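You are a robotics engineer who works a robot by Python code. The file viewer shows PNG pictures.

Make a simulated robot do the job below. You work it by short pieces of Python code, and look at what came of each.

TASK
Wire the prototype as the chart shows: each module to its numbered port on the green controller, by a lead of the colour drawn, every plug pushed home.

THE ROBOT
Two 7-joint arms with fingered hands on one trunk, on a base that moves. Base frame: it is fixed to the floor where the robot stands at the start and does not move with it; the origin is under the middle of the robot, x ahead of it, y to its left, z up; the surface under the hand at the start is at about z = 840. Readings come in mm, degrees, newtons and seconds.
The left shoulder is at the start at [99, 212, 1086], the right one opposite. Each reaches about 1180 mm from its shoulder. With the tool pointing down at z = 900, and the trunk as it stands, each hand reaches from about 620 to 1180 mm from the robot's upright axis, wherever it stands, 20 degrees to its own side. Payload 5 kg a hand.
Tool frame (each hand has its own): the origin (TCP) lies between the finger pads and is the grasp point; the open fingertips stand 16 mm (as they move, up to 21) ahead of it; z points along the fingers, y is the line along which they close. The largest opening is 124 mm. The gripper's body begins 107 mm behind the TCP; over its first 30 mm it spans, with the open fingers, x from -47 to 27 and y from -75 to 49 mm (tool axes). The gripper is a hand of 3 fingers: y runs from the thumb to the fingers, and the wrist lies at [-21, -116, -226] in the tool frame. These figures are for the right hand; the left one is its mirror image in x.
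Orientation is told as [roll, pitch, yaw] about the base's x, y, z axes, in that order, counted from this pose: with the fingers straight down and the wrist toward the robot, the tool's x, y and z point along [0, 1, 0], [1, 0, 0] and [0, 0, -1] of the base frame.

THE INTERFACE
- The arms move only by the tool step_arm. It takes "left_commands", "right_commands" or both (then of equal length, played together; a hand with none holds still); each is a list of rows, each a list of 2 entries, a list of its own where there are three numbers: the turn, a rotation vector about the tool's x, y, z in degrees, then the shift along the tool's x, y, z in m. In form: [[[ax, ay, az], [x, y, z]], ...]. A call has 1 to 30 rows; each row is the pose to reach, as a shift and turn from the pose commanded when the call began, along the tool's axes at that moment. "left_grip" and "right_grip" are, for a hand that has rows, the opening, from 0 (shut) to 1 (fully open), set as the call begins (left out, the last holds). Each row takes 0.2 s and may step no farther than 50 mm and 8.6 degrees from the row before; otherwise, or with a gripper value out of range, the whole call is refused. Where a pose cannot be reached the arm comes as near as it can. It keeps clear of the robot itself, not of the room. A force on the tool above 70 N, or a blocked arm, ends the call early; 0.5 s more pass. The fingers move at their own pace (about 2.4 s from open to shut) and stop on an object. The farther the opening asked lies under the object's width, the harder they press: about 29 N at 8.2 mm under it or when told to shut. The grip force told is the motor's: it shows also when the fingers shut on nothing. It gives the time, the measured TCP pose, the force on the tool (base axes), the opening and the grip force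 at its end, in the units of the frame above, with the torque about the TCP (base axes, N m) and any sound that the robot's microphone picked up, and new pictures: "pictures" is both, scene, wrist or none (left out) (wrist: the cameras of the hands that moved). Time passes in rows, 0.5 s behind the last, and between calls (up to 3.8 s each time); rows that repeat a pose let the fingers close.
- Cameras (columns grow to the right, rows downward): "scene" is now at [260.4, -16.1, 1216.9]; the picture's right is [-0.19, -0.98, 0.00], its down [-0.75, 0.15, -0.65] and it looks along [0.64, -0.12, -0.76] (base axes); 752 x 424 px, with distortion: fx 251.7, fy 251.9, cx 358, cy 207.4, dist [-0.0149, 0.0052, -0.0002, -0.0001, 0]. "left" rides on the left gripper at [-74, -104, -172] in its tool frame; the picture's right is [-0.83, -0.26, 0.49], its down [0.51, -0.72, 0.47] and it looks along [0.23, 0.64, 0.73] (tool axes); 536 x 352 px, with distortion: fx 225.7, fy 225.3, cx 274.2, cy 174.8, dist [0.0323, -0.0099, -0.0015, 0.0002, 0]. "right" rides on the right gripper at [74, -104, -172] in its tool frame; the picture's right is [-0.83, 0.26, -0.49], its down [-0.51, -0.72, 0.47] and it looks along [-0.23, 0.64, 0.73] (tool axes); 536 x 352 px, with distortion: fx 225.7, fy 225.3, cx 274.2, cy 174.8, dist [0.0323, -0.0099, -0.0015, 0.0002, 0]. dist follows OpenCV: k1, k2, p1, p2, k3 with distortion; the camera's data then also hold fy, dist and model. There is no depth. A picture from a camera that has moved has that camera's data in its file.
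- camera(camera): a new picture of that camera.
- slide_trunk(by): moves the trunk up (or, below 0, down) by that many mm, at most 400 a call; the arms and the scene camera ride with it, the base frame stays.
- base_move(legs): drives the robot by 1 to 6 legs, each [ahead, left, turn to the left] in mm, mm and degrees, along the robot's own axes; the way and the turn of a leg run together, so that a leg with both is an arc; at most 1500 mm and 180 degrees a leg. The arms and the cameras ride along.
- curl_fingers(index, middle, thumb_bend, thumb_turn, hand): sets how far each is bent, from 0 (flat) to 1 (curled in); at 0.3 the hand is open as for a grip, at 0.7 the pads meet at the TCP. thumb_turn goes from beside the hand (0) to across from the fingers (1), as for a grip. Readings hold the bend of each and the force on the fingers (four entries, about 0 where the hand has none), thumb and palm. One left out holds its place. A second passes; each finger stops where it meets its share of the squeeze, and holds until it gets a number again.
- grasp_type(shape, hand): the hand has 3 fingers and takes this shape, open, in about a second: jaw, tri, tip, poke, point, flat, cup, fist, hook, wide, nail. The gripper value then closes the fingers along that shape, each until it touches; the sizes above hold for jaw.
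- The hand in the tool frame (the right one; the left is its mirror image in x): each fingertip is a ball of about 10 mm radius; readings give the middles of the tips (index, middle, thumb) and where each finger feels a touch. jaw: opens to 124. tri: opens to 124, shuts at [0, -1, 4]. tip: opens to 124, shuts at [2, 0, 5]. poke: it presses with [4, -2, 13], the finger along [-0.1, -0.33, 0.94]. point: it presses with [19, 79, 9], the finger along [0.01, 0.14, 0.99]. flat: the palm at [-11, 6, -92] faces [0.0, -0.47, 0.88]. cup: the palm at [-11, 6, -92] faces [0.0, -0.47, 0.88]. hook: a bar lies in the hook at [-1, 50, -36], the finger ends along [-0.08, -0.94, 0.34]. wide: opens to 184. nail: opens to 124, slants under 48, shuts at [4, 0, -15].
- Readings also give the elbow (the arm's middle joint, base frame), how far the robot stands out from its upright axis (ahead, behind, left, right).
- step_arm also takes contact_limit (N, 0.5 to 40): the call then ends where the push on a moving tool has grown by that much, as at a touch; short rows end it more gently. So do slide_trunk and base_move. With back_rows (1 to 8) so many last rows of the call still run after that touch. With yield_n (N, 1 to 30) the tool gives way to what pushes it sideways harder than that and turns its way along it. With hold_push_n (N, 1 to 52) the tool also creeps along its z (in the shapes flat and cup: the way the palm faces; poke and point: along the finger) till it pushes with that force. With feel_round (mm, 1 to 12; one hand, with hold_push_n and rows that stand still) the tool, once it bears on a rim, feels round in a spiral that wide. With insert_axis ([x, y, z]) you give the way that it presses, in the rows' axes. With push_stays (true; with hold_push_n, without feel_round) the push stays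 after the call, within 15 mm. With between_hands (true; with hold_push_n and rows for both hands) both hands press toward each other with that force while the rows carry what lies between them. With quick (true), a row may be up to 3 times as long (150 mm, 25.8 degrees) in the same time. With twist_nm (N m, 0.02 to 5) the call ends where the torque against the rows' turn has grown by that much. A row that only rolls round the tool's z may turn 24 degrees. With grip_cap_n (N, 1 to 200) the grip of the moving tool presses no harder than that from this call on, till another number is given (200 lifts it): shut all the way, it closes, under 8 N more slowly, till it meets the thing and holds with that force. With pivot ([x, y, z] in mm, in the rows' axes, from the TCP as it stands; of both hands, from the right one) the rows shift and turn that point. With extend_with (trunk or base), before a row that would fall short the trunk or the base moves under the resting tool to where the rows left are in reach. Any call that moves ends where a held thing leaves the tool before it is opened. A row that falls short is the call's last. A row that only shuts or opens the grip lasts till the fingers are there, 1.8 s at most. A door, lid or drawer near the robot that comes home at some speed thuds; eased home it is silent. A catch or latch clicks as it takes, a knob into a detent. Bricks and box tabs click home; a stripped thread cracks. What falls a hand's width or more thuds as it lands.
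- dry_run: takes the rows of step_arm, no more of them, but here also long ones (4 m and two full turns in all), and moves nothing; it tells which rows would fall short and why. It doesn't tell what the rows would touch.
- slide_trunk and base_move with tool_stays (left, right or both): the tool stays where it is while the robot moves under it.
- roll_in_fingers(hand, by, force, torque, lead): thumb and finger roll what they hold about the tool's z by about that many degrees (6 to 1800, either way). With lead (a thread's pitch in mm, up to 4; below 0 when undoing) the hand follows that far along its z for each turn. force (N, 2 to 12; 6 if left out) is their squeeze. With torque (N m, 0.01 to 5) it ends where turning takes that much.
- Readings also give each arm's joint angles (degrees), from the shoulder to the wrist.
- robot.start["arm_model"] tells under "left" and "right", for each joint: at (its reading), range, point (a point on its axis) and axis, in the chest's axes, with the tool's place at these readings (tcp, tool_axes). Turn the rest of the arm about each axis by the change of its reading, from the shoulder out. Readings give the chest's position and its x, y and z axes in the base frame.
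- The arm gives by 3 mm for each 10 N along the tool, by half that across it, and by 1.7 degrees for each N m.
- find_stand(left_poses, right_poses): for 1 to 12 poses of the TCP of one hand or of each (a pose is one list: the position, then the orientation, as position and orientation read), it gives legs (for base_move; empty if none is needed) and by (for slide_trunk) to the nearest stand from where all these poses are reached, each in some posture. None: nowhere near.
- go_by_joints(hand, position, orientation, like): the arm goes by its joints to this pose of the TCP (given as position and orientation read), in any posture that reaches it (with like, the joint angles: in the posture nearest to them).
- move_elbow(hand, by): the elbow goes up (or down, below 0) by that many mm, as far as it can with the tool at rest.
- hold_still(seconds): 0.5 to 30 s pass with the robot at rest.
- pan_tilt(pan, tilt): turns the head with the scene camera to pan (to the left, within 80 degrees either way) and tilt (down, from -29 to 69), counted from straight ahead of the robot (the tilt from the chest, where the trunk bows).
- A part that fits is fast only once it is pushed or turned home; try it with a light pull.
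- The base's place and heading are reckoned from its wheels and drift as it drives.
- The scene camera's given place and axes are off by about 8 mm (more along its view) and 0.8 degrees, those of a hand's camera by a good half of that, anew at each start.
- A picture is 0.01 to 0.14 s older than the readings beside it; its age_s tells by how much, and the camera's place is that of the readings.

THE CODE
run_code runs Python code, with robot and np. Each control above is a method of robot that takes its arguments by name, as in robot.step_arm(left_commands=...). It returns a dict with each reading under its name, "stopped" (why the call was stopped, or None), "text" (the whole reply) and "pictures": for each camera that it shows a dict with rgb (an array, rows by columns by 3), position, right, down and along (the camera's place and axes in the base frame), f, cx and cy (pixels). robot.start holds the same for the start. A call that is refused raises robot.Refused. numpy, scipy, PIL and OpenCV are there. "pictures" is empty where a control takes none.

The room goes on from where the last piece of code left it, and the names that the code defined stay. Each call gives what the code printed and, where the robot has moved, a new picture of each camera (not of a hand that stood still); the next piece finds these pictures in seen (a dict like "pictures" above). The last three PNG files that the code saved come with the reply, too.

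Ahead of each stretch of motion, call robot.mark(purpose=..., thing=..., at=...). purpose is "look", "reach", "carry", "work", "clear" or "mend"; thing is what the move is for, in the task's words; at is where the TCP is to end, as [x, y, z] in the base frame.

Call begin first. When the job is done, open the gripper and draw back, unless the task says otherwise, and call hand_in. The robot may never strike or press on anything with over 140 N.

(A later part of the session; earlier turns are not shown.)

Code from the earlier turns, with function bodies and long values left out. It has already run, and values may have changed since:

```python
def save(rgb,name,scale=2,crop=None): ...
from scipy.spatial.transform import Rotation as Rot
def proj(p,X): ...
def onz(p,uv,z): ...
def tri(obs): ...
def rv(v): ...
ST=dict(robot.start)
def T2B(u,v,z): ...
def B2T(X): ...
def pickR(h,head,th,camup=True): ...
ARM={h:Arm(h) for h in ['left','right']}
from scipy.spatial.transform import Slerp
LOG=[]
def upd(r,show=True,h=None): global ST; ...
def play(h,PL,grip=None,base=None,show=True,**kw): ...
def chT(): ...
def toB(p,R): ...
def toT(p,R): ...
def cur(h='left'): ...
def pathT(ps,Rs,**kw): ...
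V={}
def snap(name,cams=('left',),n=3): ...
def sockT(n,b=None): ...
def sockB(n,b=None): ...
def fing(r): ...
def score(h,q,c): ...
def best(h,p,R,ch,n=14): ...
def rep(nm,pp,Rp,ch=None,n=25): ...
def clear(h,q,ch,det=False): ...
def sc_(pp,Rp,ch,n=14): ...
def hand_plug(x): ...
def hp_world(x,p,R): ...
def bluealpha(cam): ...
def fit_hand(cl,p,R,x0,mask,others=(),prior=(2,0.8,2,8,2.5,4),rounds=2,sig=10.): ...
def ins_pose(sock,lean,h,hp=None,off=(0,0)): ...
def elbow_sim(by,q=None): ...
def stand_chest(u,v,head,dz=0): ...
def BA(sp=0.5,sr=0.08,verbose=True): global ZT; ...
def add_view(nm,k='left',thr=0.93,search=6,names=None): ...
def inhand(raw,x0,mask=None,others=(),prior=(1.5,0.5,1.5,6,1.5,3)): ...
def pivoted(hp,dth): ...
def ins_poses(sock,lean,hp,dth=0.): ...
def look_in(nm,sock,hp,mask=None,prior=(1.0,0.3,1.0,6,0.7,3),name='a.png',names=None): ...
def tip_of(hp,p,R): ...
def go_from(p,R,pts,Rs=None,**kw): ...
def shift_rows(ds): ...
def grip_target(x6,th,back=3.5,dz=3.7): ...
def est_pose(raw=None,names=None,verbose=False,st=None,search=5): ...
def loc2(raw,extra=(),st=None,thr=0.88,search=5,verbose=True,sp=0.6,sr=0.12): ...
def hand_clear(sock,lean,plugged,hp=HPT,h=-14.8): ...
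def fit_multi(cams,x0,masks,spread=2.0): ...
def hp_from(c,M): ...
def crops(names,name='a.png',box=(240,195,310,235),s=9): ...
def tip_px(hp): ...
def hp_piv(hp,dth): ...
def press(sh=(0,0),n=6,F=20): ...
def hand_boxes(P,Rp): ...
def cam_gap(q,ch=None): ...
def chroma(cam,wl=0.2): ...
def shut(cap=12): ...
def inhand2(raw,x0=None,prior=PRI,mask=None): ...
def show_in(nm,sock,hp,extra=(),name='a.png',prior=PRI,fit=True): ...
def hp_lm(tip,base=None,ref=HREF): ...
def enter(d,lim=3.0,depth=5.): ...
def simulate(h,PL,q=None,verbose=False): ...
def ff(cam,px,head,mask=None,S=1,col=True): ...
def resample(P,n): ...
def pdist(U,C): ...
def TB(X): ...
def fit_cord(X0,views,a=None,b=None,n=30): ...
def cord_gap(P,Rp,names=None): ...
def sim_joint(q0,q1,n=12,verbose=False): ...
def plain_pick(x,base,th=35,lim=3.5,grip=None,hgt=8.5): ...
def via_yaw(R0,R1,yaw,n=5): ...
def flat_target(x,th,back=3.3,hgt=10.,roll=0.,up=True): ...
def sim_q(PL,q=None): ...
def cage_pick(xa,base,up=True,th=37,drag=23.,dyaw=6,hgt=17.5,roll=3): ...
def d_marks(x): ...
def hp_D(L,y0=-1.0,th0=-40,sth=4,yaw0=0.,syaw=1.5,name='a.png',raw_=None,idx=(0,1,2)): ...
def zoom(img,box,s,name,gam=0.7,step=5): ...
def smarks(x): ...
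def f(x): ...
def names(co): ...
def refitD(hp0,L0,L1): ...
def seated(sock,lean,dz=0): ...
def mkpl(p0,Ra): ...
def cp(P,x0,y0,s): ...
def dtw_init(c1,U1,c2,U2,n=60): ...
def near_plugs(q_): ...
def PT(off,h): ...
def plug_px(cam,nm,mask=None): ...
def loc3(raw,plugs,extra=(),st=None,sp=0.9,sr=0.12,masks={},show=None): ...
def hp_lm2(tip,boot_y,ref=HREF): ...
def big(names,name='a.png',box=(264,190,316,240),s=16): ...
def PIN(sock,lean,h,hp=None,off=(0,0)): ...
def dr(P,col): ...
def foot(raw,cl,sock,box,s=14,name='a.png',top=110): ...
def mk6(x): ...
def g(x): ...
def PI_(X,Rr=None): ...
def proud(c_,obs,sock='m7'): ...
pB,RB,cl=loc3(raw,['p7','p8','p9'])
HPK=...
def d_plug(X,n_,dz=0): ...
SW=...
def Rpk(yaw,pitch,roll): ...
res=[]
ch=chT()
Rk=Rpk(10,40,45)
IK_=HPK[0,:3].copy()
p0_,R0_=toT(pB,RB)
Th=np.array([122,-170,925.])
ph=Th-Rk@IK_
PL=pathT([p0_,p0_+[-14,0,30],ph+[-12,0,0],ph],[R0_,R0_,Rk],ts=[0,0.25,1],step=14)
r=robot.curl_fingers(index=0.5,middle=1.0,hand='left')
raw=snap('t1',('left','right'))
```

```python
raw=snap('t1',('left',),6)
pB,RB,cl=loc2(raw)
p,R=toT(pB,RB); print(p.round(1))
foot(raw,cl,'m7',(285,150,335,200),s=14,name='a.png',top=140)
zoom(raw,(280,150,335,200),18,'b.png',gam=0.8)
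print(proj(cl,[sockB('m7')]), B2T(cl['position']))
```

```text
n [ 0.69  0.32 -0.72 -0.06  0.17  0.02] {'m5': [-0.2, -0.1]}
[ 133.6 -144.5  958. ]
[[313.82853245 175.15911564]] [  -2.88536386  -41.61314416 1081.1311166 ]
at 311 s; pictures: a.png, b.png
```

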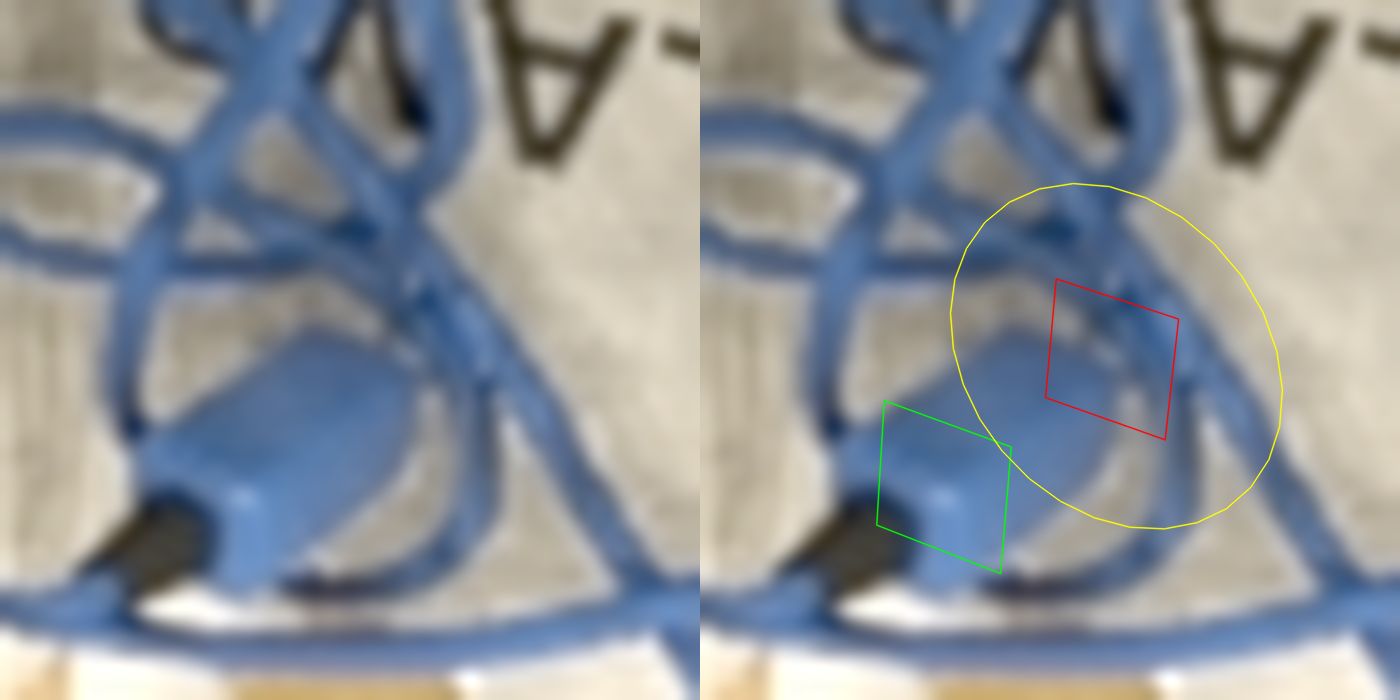

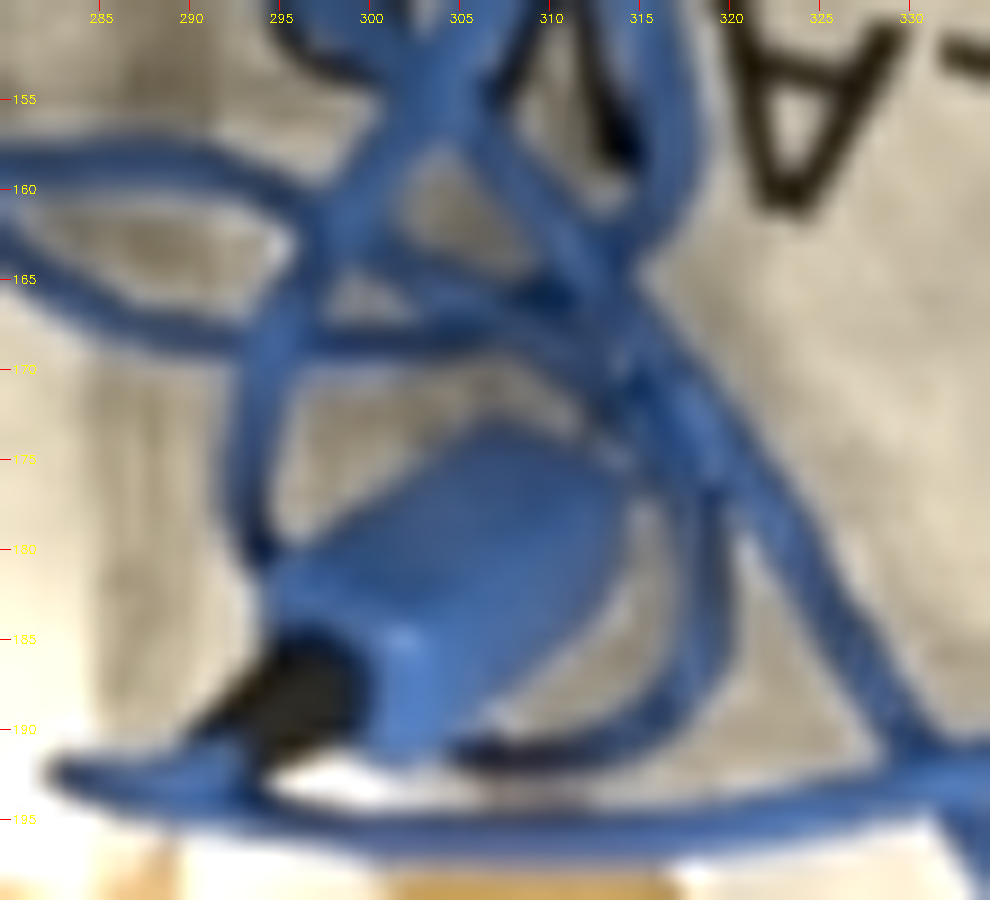

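```python
pB,RB,cl=loc3(V['t1_left'],['p6','p7','p8','p9','m6'],st=V['t1_st'],show='c.png')
p,R=toT(pB,RB); print(p.round(1), proj(cl,[sockB('m7')]))
foot(V['t1_left'],cl,'m7',(285,150,335,200),s=14,name='a.png',top=140)
B4t=np.array([(280,158.5),(289,158.5),(295,160.5),(301,164),(307,167),(312,170.5),(316,174.5),(318.3,179),(318.8,184),(317,188.5),(313,191),(308,191.5)])
B2t=np.array([(280,163),(285,167),(291,168.5),(300,168.5),(307,167.5),(313,164.5),(316.5,158)])
for nm,U in (('B4',B4t),('B2',B2t)):
    for z in (880.7,886): print(nm,z,[(B2T(x)-sockT('m7'))[:2].round().astype(int).tolist() for x in onz(cl,U,z)])
```

```text
n [ 1.17  0.12 -0.83 -0.02  0.1   0.11] {'p6': [0.6, 0.1], 'p7': [0.2, 0.4], 'p8': [-0.6, 0.3], 'p9': [-0.7, 0.0], 'm6': [0.2, -0.4], 'm5h': [-0.0, -0.2]}
[ 133.3 -144.4  957.8] [[313.67499643 175.40509168]]
B4 880.7 [[-8, -46], [-12, -33], [-12, -25], [-10, -16], [-9, -8], [-6, -2], [-3, 4], [1, 7], [7, 8], [14, 7], [19, 2], [23, -5]]
B4 886 [[-11, -42], [-15, -30], [-15, -21], [-13, -13], [-12, -5], [-9, 1], [-6, 6], [-2, 9], [4, 11], [10, 9], [16, 5], [19, -2]]
B2 880.7 [[-2, -46], [1, -39], [0, -30], [-4, -17], [-8, -8], [-14, -1], [-23, 2]]
B2 886 [[-5, -42], [-2, -35], [-3, -26], [-7, -14], [-11, -5], [-17, 1], [-25, 5]]
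at 311 s; pictures: c.png, a.png
```

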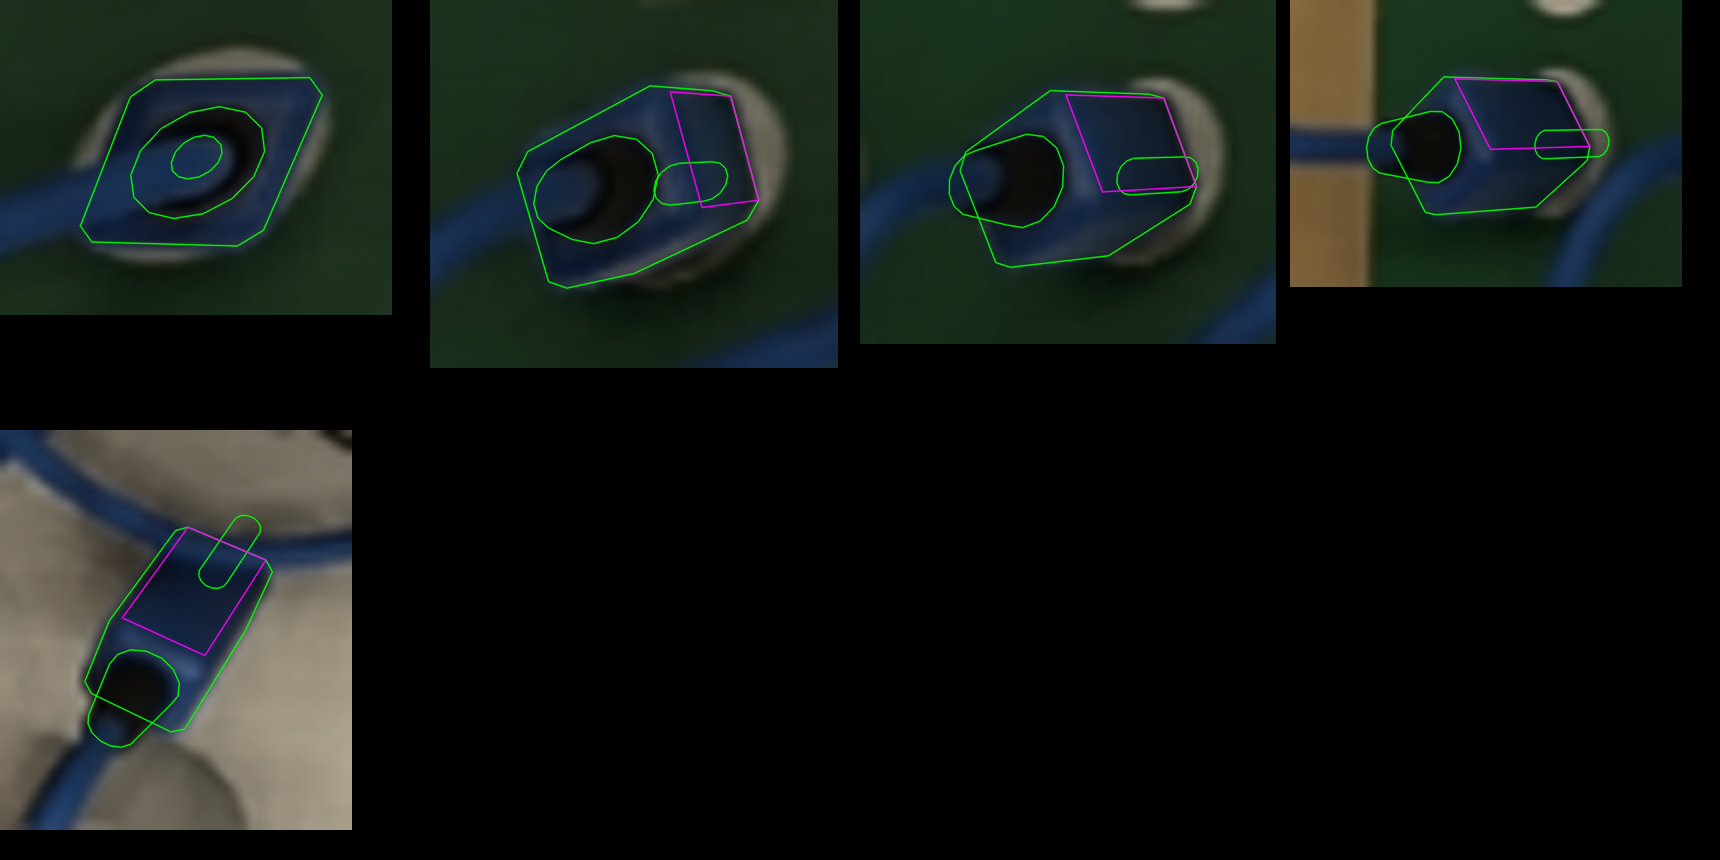

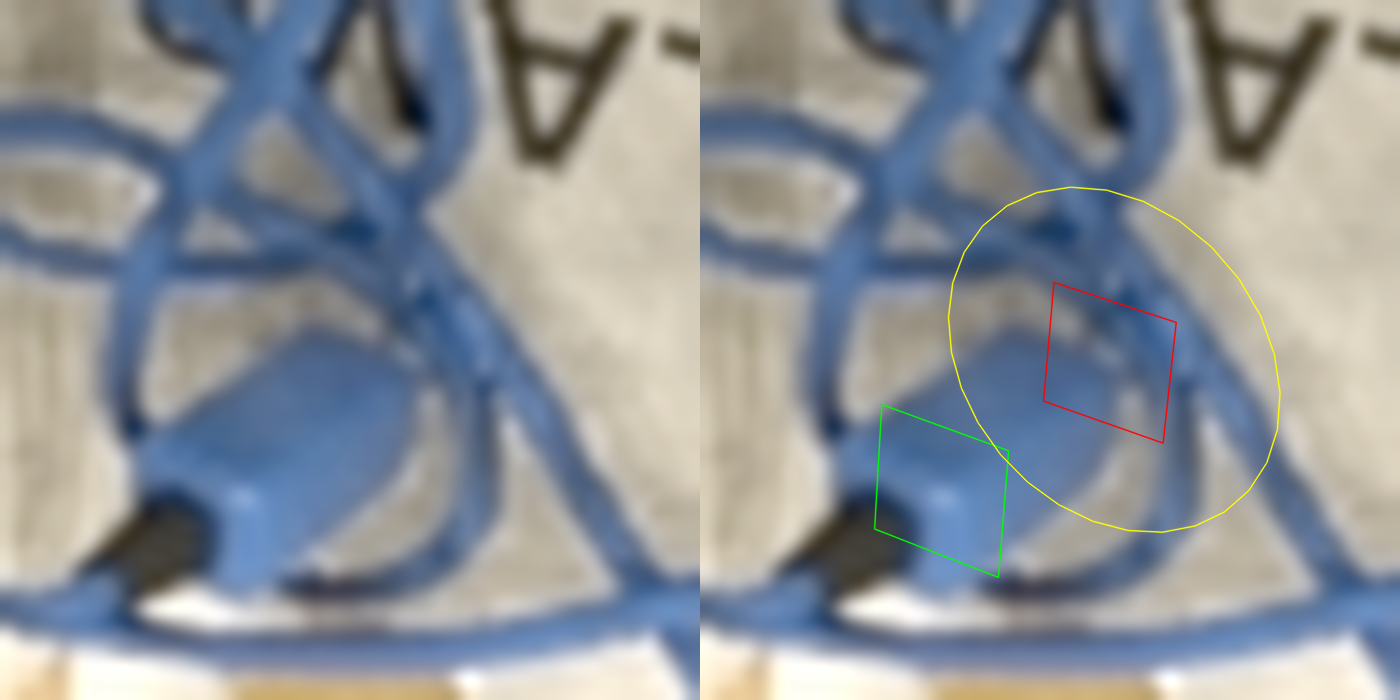

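```python
r_=robot.camera(camera='left'); print(r_['text'][:1500])
print(LOG[-1]['text'])
```

```text
taken
clock: 310.8
left_position: [881.4, -409.4, 957.0]
left_orientation: [40.5, 33.1, -130.9]
left_wrist_force: [0.4, 0.2, 0.0]
left_mean force: [0.17, -0.17, -0.12]
left_ft_torque: [-0.03, 0.0, -0.01]
left_gripper_width: 26.7
left_finger_force: 0.0
left_shape: fingers
left_bend: [0.72, 1.0, 0.5, 1.0]
left_finger forces: [0.1, 0.0, 0.1, 0.1, 0.0, 0.1]
left_fingertips: [[-7.9, 20.0, -9.6], [13.9, -7.5, -68.8], [-3.2, -22.9, -16.0]]
left_joint angles: [118.3, 30.3, -86.8, 98.9, 71.3, -63.0, -64.3]
left_elbow: [721.1, 110.3, 1161.5]
right_position: [530.1, -744.3, 1360.5]
right_orientation: [20.2, -10.1, -3.3]
right_wrist_force: [0.3, 0.5, 0.2]
right_mean force: [-0.12, 0.02, 0.11]
right_ft_torque: [0.01, 0.0, 0.02]
right_gripper_width: 123.7
right_finger_force: 0.1
right_shape: jaw
right_bend: [0.3, 0.3, 0.3, 0.97]
right_finger forces: [0.0, 0.0, 0.0, 0.1, 0.1, 0.0]
right_fingertips: [[9.3, 71.4, 3.7], [-16.4, 71.7, 5.4], [0.2, -72.2, 1.9]]
right_joint angles: [104.5, 69.4, -15.8, 98.8, -80.0, 98.2, -158.5]
right_elbow: [147.3, -833.0, 1160.6]
trunk travel left (down, up): [-376.0, 188.0]
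robot x, y, heading: [101.3, -127.8, -18.1]
stands out: [849.0, 278.0, 499.0, 743.0]
chest position: [162.4, -150.0, 1192.0]
chest axes: [[0.8125, -0.2677, -0.5179], [0.3129, 0.9498, 0.0], [0.4919, -0.1621, 0.8554]]
head pan, tilt: [-11.0, 49.6]
at 311 s; pictures: none, as the robot has not moved
```

```python
r=robot.curl_fingers(index=0.5,hand='left'); upd(r,True,'left'); fing(r); print(r['left_bend'])
```

```text
left t 312.1 p [881.4, -409.5, 957.0] o [40.5, 33.1, -130.9] F [0.1, -0.5, -0.2] w 35.3 g 0.0 q [118.3, 30.3, -86.8, 98.9, 71.3, -63.0, -64.3] elb [721.1, 110.3, 1161.5]
   tips [[-9.5, 26.2, -3.6], [14.7, -8.7, -68.7], [-3.2, -22.9, -16.0]] ff [0.1, 0.0, 0.0, 0.1, 0.0, 0.0] T [0.03, 0.0, -0.02] {}
[0.65, 1.0, 0.5, 1.0]
at 312 s; pictures: scene, left
```

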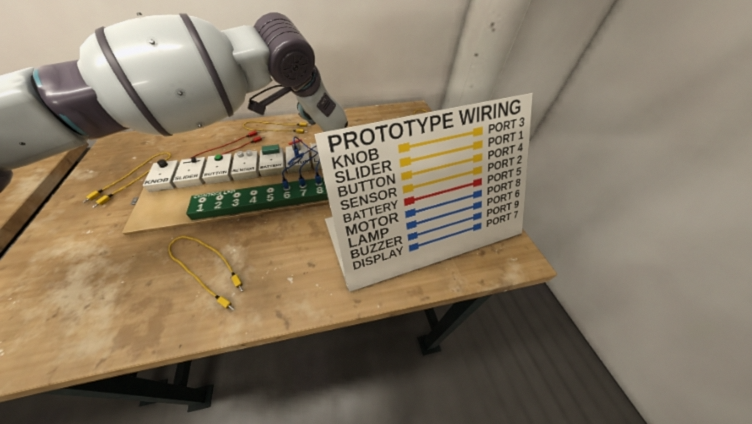

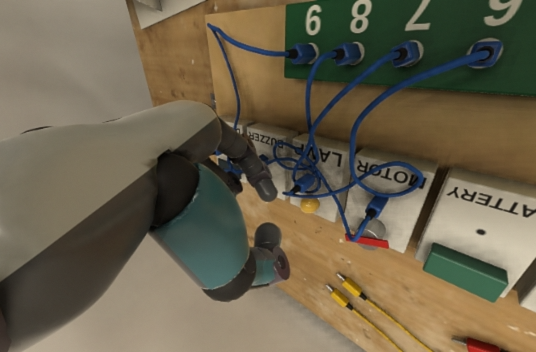

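```python
Up=np.array([(294,180),(293,175),(294,169),(297.5,162),(302,155.5),(308,145)])
for z in (888,895,902,910): print(z,[(B2T(x)-sockT('m7'))[:2].round().astype(int).tolist() for x in onz(cl,Up,z)])
print(tri if 'tri' in globals() else None)
Rk=Rpk(10,47,42); 
Th=np.array([126,-172,922.]); ph=Th-Rk@IK_
p0_,R0_=toT(pB,RB)
PL=pathT([p0_,ph],[R0_,Rk],step=5,astep=2)
qq=simulate('left',PL); print(ph,p0_)
```

```text
888 [[9, -20], [3, -22], [-5, -21], [-15, -17], [-24, -12], [-38, -5]]
895 [[4, -16], [-2, -17], [-9, -16], [-19, -12], [-28, -7], [-41, -1]]
902 [[0, -11], [-6, -13], [-14, -12], [-23, -8], [-32, -3], [-44, 3]]
910 [[-6, -6], [-11, -8], [-19, -7], [-27, -3], [-36, 2], [-48, 7]]
<function tri at 0x7f6d307f3c40>
n 6 q_end [117.  30. -85.  94.  79. -64. -66.] elbowT [-178.  295. 1155.] err 0.0002 margin 48 cam 89 jump 2 {'chart': 87, 'table': 122, 'boxes': 58, 'feat': 45, 'plugs': 39}
[ 140.65981762 -143.15712346  951.07194903] [ 133.27707019 -144.42466073  957.82456889]
at 312 s; pictures: none, as the robot has not moved
```

```python
r=play('left',PL,base=(pB,RB)); fing(r); print(r['left_bend'])
```

```text
left t 313.8 p [887.5, -409.8, 950.1] o [34.7, 27.2, -130.6] F [-0.4, 0.1, -0.6] w 45.2 g 0.0 q [117.0, 29.4, -84.6, 93.9, 78.5, -63.7, -65.5] elb [719.4, 106.1, 1157.4]
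  | left joints allow a turn about the tool's z of: [160.0, -230.0]
   tips [[-9.6, 35.7, 3.1], [14.7, -8.7, -68.7], [-3.2, -22.9, -16.0]] ff [0.0, 0.1, 0.1, 0.0, 0.0, 0.0] T [-0.02, -0.03, 0.03] {}
[0.55, 1.0, 0.5, 1.0]
at 314 s; pictures: scene, left
```

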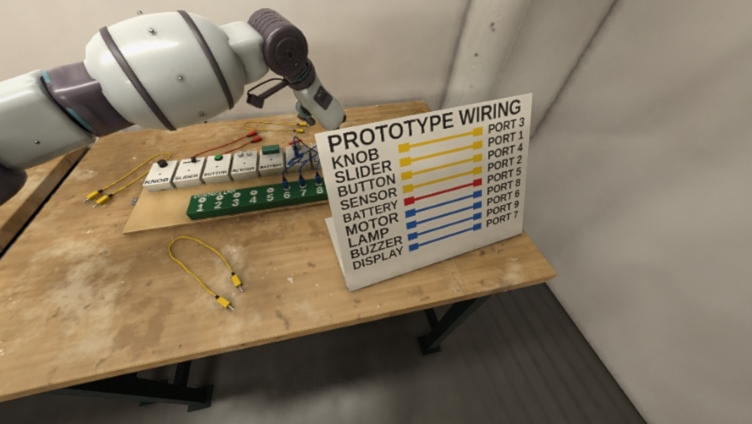

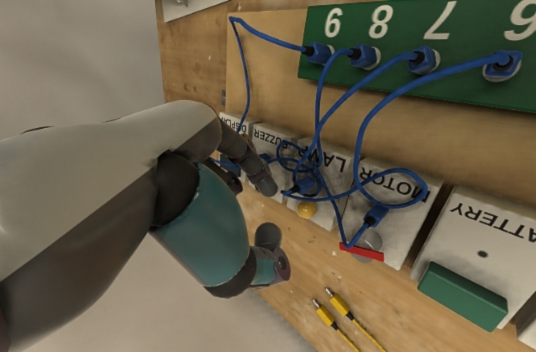

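```python
raw=snap('t2',('left',),4); pB,RB,cl=loc3(raw,['p6','p7','p8','m6'])
p0_,R0_=toT(pB,RB); IK_=np.array([-9.6,41,5.3])
print('tip now',(p0_+R0_@IK_).round(1))
T1=np.array([134,-169.5,886.]); p1_=T1-Rk@IK_
PL=pathT([p0_,p1_+[0,0,18],p1_],[R0_,Rk],step=8)
qq=simulate('left',PL)
r=play('left',PL,base=(pB,RB),contact_limit=2); fing(r); print(r['left_bend'])
raw=snap('t3',('left',),4); pB,RB,cl=loc3(raw,['p7','p8'])
p,R=toT(pB,RB); print((p+np.array(ST['left_fingertips'])@R.T).round(1))
zoom(raw,(235,150,335,240),11,'a.png',gam=0.7)
```

```text
n [ 0.91  1.81 -0.04 -0.06  0.03  0.14] {'p6': [0.4, 0.0], 'p7': [-0.4, 0.3], 'p8': [-0.8, -0.2], 'm6': [0.1, -0.4], 'm5h': [0.1, -0.1]}
tip now [ 124.1 -170.7  923. ]
n 7 q_end [115.  29. -86.  92.  77. -61. -68.] elbowT [-178.  291. 1135.] err 0.0002 margin 51 cam 89 jump 1 {'chart': 115, 'table': 88, 'boxes': 20, 'feat': 8, 'plugs': 17}
left t 316.1 p [896.7, -412.2, 915.8] o [34.7, 27.2, -131.1] F [0.3, 0.3, -0.1] w 52.0 g 0.2 q [115.0, 29.1, -85.8, 92.2, 77.4, -61.3, -67.2] elb [718.0, 101.3, 1138.5]
STOPPED: stopped in row 7 (left hand): the force on the tool changed by as much as was asked; the commanded pose now lies on the row's line, as far along as the tool got
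  | left joints allow a turn about the tool's z of: [160.0, -240.0] | stopped in row 7 (left hand): the force on the tool changed by as much as was asked; the commanded pose now lies on the row's line, as far along as the tool got
   tips [[-9.3, 41.6, 4.1], [14.7, -8.7, -68.7], [-3.2, -22.9, -16.0]] ff [0.6, 0.0, 0.0, 0.0, 0.0, 0.0] T [-0.01, 0.02, 0.01] {'left_touch': [[-13.9, 43.0, 15.1], None, None]}
[0.5, 1.0, 0.5, 1.0]
n [ 1.2   1.55 -0.33 -0.05  0.06  0.11] {'p7': [0.2, 0.2], 'p8': [-0.9, -0.2], 'm5h': [0.1, -0.2]}
[[ 131.6 -170.1  889.8]
 [ 116.1 -151.2  978.1]
 [ 144.8 -123.2  937. ]]
at 316 s; pictures: scene, left, a.png
```

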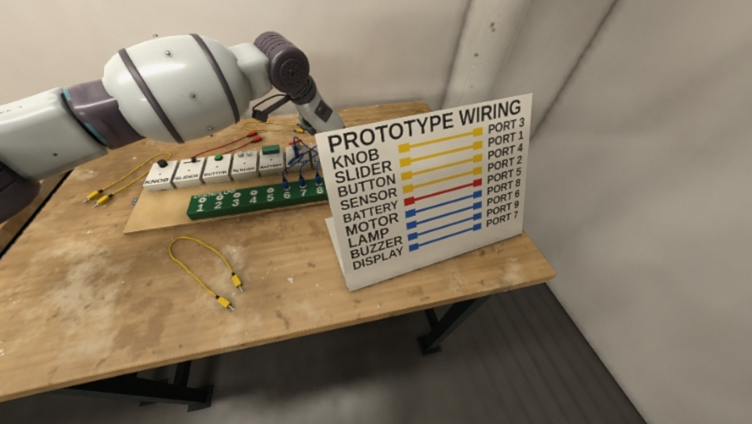

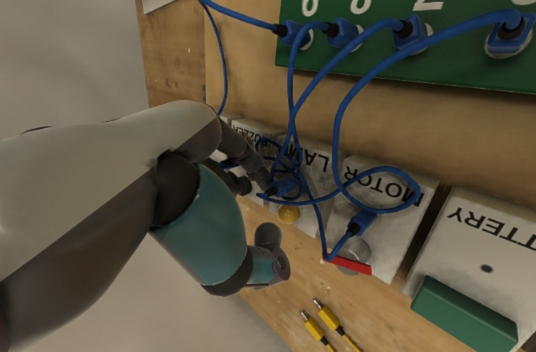

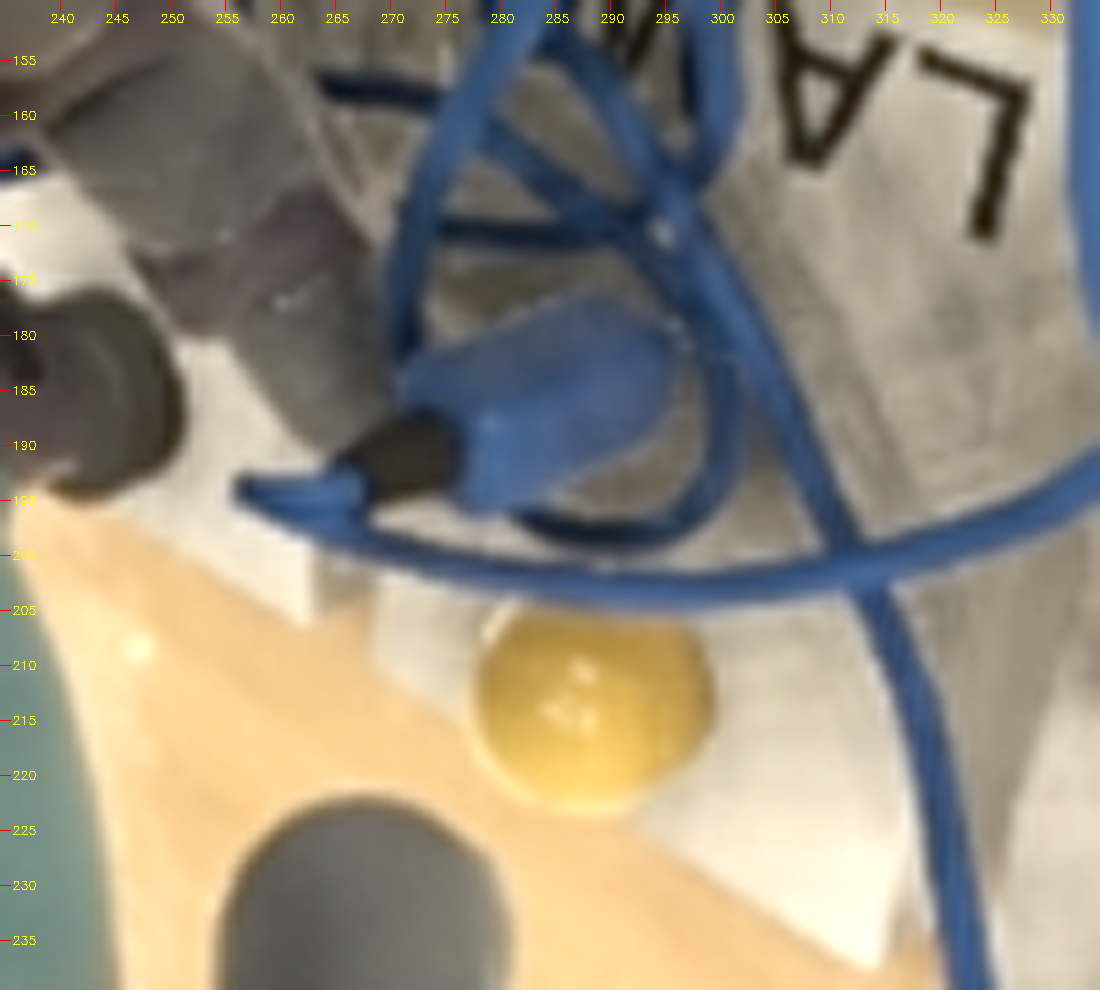

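```python
IK_=np.array(ST['left_fingertips'][0]); HPK[0,:3]=IK_
s7=sockT('m7'); T0=p+R@IK_
way=[(3,-25.5),(-6,-23.5),(-14,-20),(-20,-13.5),(-23,-5),(-23.5,3),(-22,9)]
for Re in (R,Rpk(12,45,52),Rpk(15,45,55),Rpk(20,42,55)):
    S_=Slerp([0,1],Rot.from_matrix([R,Re])); w={}
    for i,(a_,b_) in enumerate(way):
        Rr=S_((i+1)/len(way)).as_matrix(); T=np.array([s7[0]+a_,s7[1]+b_,T0[2]-0.5])
        X=T+(HPK[:,:3]-IK_)@Rr.T; r_=HPK[:,3]
        for n_,dz in (('m7',5),('m6',0),('m8',0)):
            D=(d_plug(X,n_,dz)-r_); w[n_]=min(w.get(n_,(99,0)),(round(D.min(),1),int(D.argmin()),i))
        D=(X[:,2]-r_-879)[1:]; w['box']=min(w.get('box',(99,0)),(round(D.min(),1),int(D.argmin())+1))
    print(w,X[9].round())
```

```text
{'m7': (np.float64(6.6), 0, 3), 'm6': (np.float64(6.6), 9, 6), 'm8': (np.float64(19.3), 1, 0), 'box': (np.float64(6.9), 1)} [111. -88. 937.]
{'m7': (np.float64(6.6), 0, 3), 'm6': (np.float64(14.7), 9, 6), 'm8': (np.float64(19.4), 1, 0), 'box': (np.float64(5.4), 1)} [115. -96. 942.]
{'m7': (np.float64(6.6), 0, 3), 'm6': (np.float64(16.8), 9, 6), 'm8': (np.float64(19.3), 1, 0), 'box': (np.float64(5.1), 1)} [115. -97. 943.]
{'m7': (np.float64(6.6), 0, 3), 'm6': (np.float64(18.5), 9, 6), 'm8': (np.float64(19.1), 1, 0), 'box': (np.float64(4.3), 1)} [109. -97. 945.]
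at 316 s; pictures: none, as the robot has not moved
```

```python
Re=Rpk(12,45,52); S_=Slerp([0,1],Rot.from_matrix([R,Re])); PL=[]
for i,(a_,b_) in enumerate(way):
    Rr=S_((i+1)/len(way)).as_matrix(); T=np.array([s7[0]+a_,s7[1]+b_,T0[2]-0.3]); PL.append(toB(T-Rr@IK_,Rr))
qq=simulate('left',PL)
r=play('left',PL,base=(pB,RB),contact_limit=6); fing(r)
raw=snap('t4',('left','right'),4); pB,RB,cl=loc3(raw,['p7','p8'])
p,R=toT(pB,RB); print((p+np.array(ST['left_fingertips'])@R.T-s7).round(1))
zoom(raw,(205,140,305,230),11,'a.png',gam=0.7)
save(raw['rgb'],'b.png',2)
```

```text
n 7 q_end [117.  32. -88.  98.  77. -66. -70.] elbowT [-187.  314. 1153.] err 0.0002 margin 46 cam 86 jump 1 {'chart': 86, 'table': 89, 'boxes': 23, 'feat': 17, 'plugs': 22}
left t 318.9 p [877.2, -375.8, 920.4] o [31.6, 33.4, -138.1] F [0.8, -2.9, 2.4] w 52.2 g 0.0 q [116.5, 31.8, -87.2, 97.6, 77.4, -66.4, -71.0] elb [716.4, 123.6, 1148.1]
  | left joints allow a turn about the tool's z of: [160.0, -250.0]
   tips [[-7.1, 41.3, 4.4], [14.7, -8.7, -68.7], [-3.2, -22.9, -16.0]] ff [0.0, 0.0, 0.0, 0.0, 0.0, 0.0] T [-0.21, 0.02, 0.08] {}
n [ 1.86  0.84 -0.19 -0.07  0.09  0.1 ] {'p7': [-0.5, 0.4], 'p8': [-0.8, -0.1], 'p5h': [0.2, 0.1], 'm5h': [0.1, -0.3]}
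[[-19.1   6.4  12.3]
 [-35.5  17.2 101.4]
 [ -3.8  47.   64. ]]
at 320 s; pictures: scene, left, a.png, b.png
```

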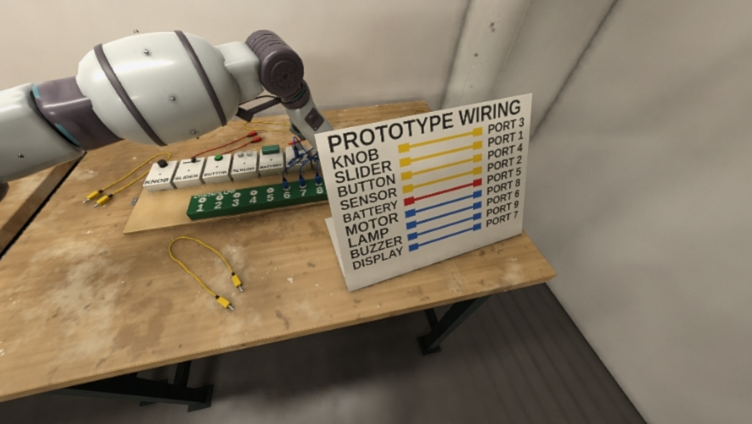

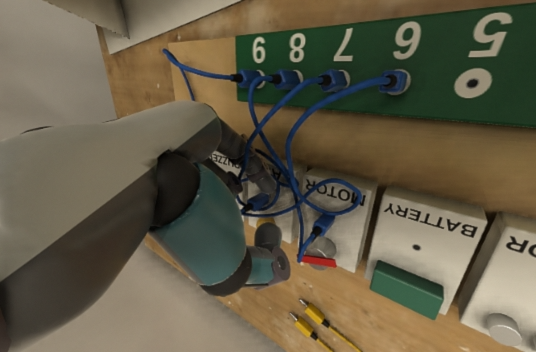

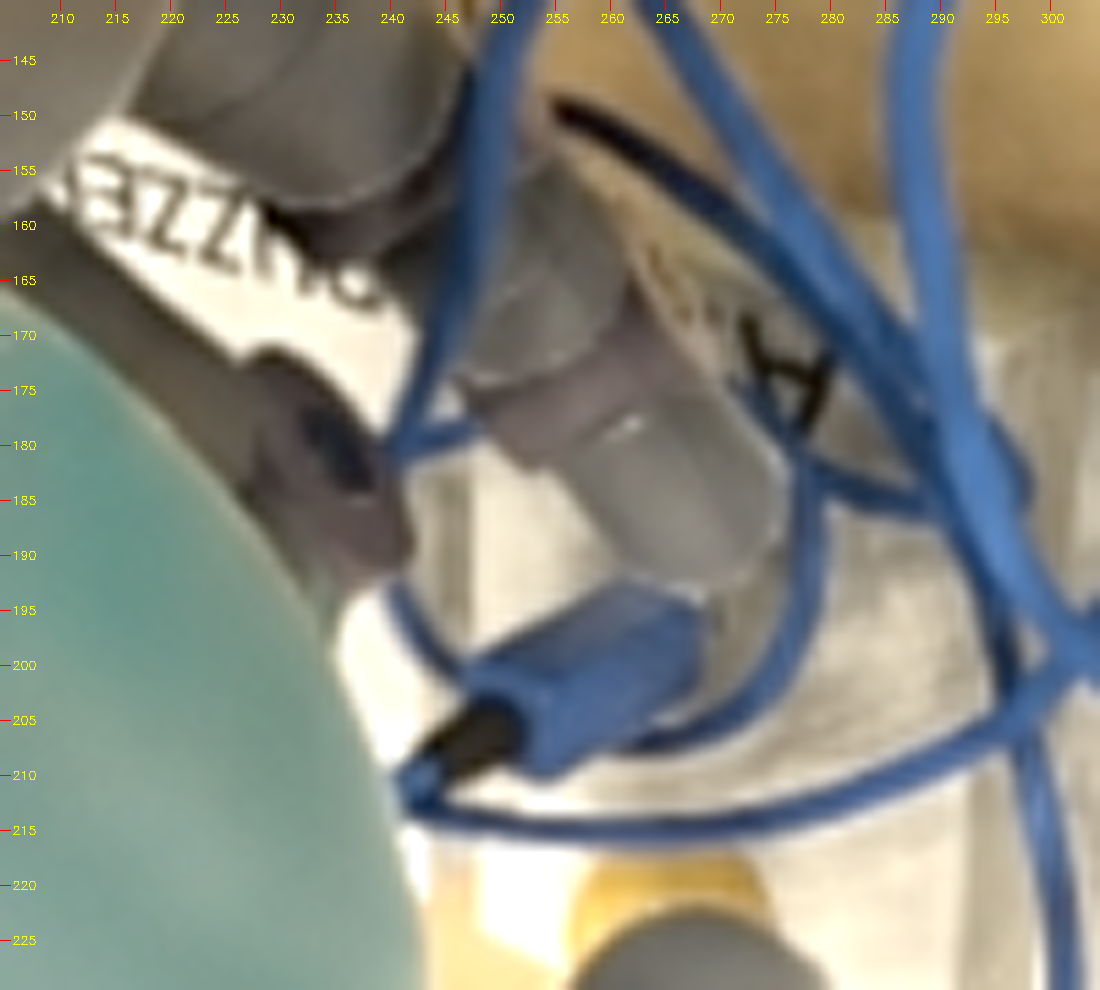

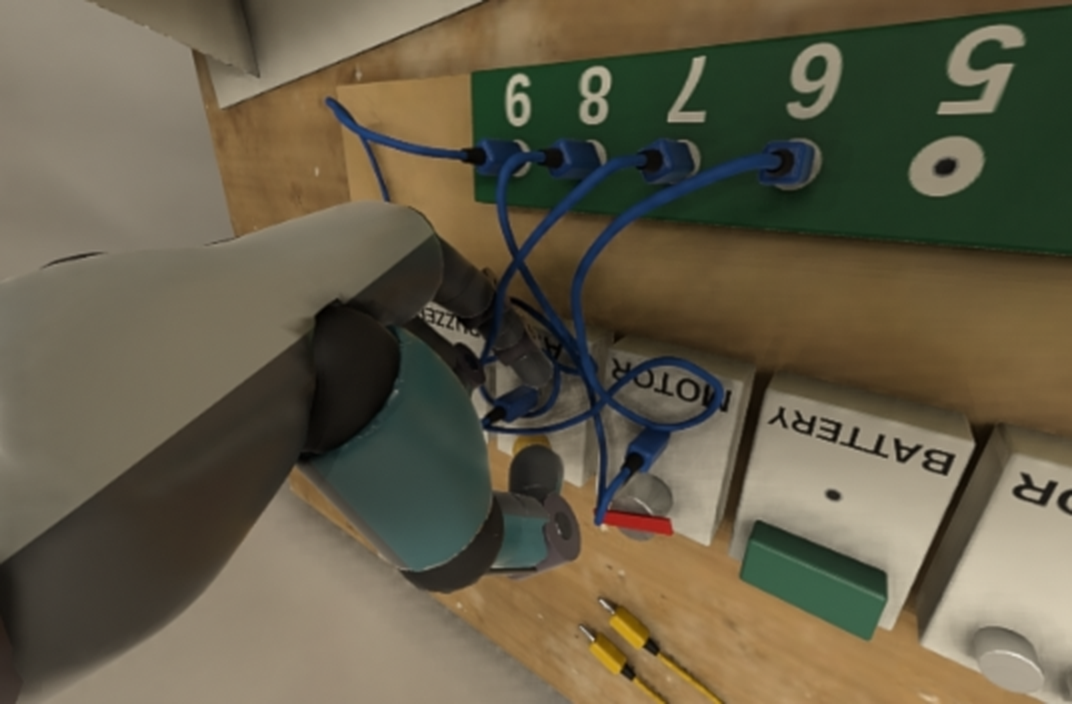

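```python
T0=p+R@IK_; dd=-R@np.array([0,-0.5,0.87]); print(dd.round(2))
Ts=[T0+[-2,0,5],T0+[-4,-1,9]+6*dd,T0+[-4,-1,9]+18*dd,T0+[-4,-1,9]+32*dd,T0+[-4,-1,9]+46*dd,T0+[-4,-1,12]+56*dd]
print([(t-s7).round().tolist() for t in Ts])
PL=[toB(t-R@IK_,R) for t in Ts]
qq=simulate('left',PL)
r=play('left',PL,base=(pB,RB),contact_limit=7); fing(r)
raw=snap('t5',('left','right'),4); pB,RB,cl=loc3(raw,['p7','p8'])
p,R=toT(pB,RB); print((p+np.array(ST['left_fingertips'])@R.T-s7).round(1))
c_=proj(cl,[sockB('m7')])[0].round().astype(int); print(c_)
foot(raw,cl,'m7',(c_[0]-30,c_[1]-28,c_[0]+20,c_[1]+22),s=14,name='a.png',top=140)
save(raw['rgb'],'b.png',2)
```

```text
[-0.81 -0.48  0.34]
[[-23.0, 8.0, 16.0], [-30.0, 4.0, 22.0], [-39.0, -2.0, 27.0], [-51.0, -9.0, 31.0], [-62.0, -16.0, 36.0], [-70.0, -20.0, 43.0]]
n 6 q_end [119.  31. -87. 104.  77. -69. -64.] elbowT [-184.  308. 1167.] err 0.0001 margin 40 cam 83 jump 2 {'chart': 58, 'table': 95, 'boxes': 29, 'feat': 37, 'plugs': 22}
left t 322.9 p [823.0, -385.9, 949.6] o [31.9, 33.8, -138.0] F [2.4, -2.2, -0.5] w 50.2 g 0.1 q [118.4, 31.3, -86.8, 104.5, 75.9, -69.3, -63.4] elb [717.7, 120.2, 1167.2]
  | left joints allow a turn about the tool's z of: [170.0, -230.0]
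   tips [[-8.0, 39.1, 5.1], [14.7, -8.7, -68.7], [-3.2, -22.9, -16.0]] ff [0.1, 0.0, 0.0, 0.0, 0.0, 0.0] T [-0.06, -0.12, 0.11] {}
n [ 0.91  0.08  0.12 -0.02  0.05  0.08] {'p7': [-0.5, 0.5], 'p8': [-0.7, 0.4], 'p5h': [0.3, -0.1], 'm5h': [-0.0, -0.2]}
[[-66.2 -17.8  41.8]
 [-84.1  -9.6 130.4]
 [-52.1  20.4  93.3]]
[298 227]
at 323 s; pictures: scene, left, a.png, b.png
```

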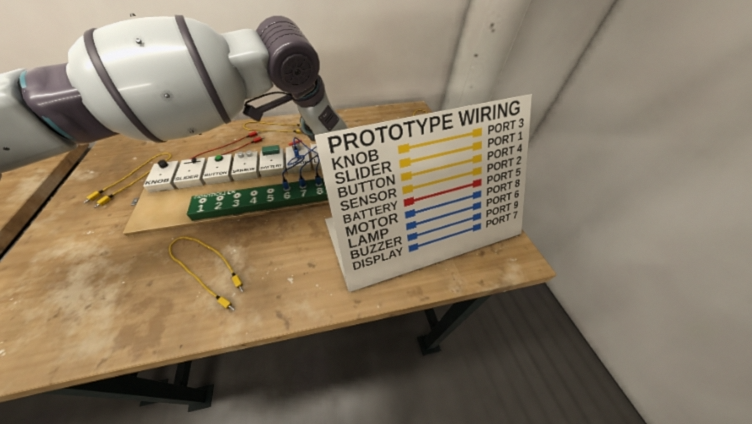

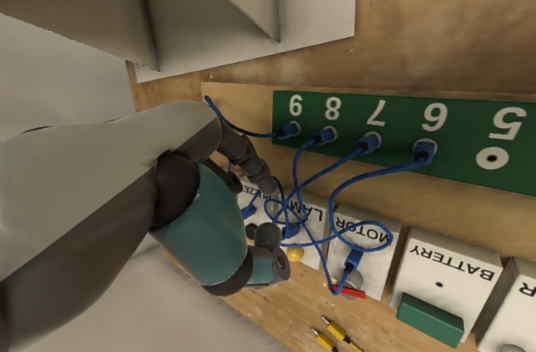

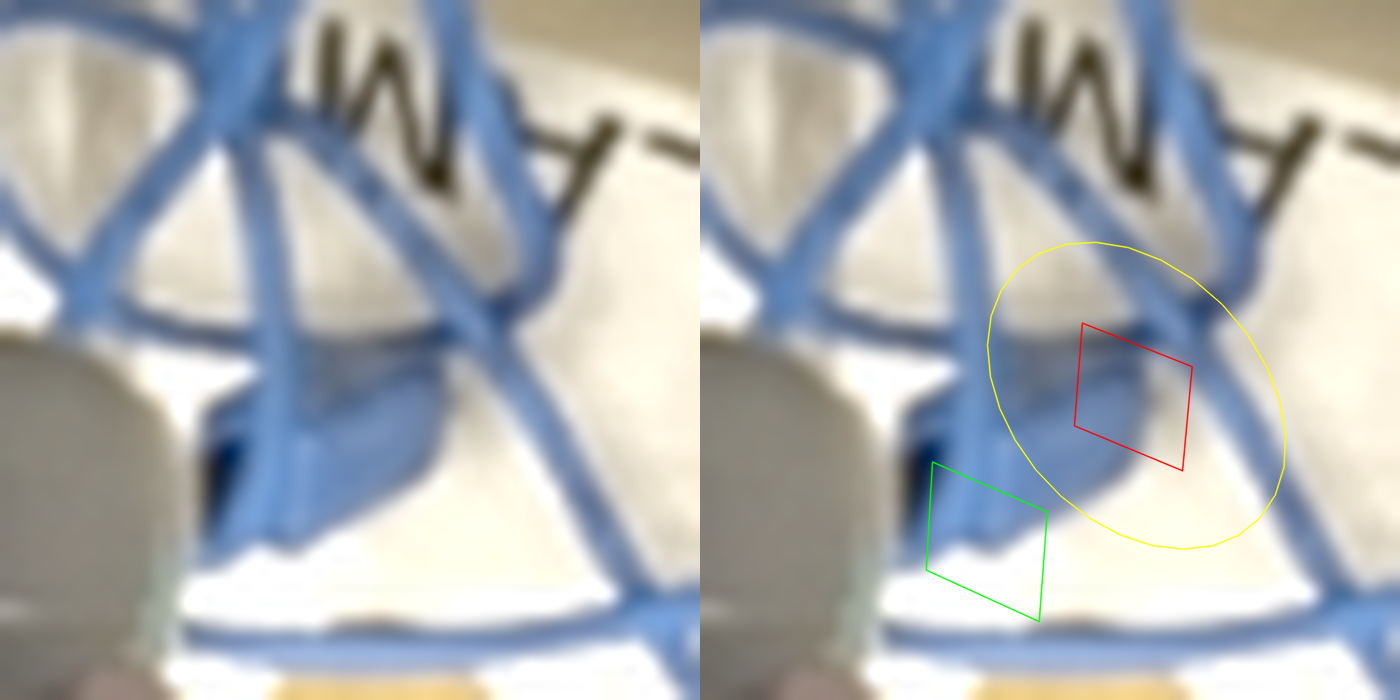

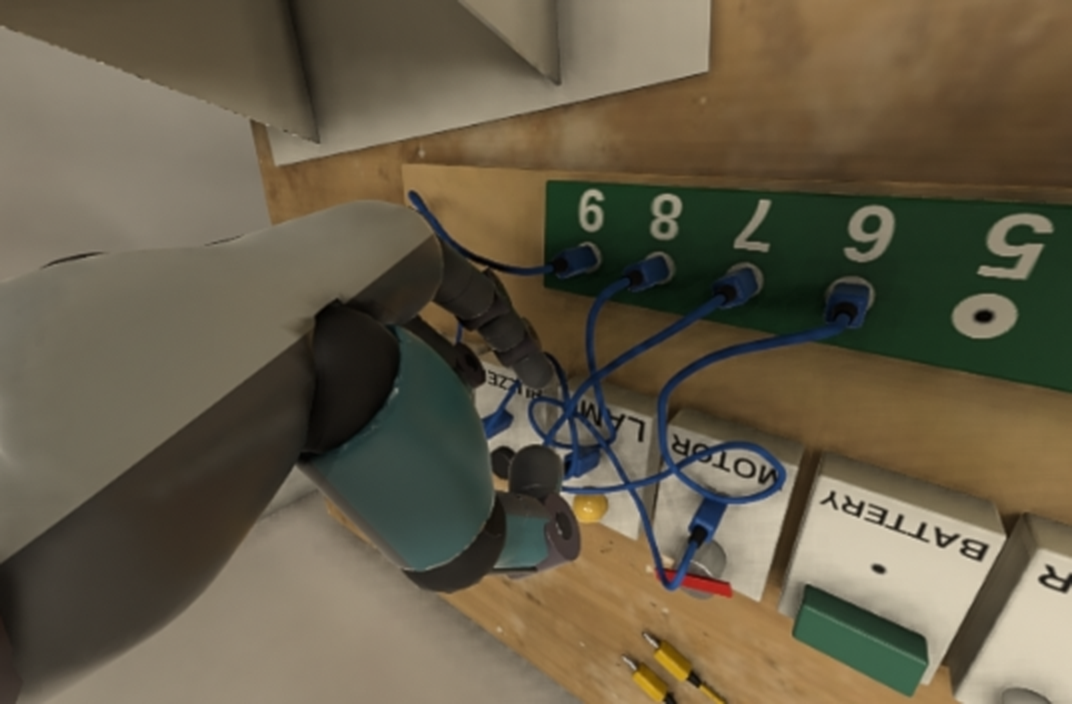

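```python
zoom(raw,(235,160,335,260),10,'a.png',gam=0.55)
zoom(V['t5_right'],(110,160,230,250),10,'c.png',gam=0.7,step=10)
F_=np.array(ST['left_wrist_force']); print(B2T(F_)-B2T(np.zeros(3)))
print(proj(cl,[T2B(*(p+R@IK_))]))
```

```text
[ 2.95669985 -1.3630576  -0.5       ]
[[268.21872381 183.45820029]]
at 323 s; pictures: a.png, c.png
```

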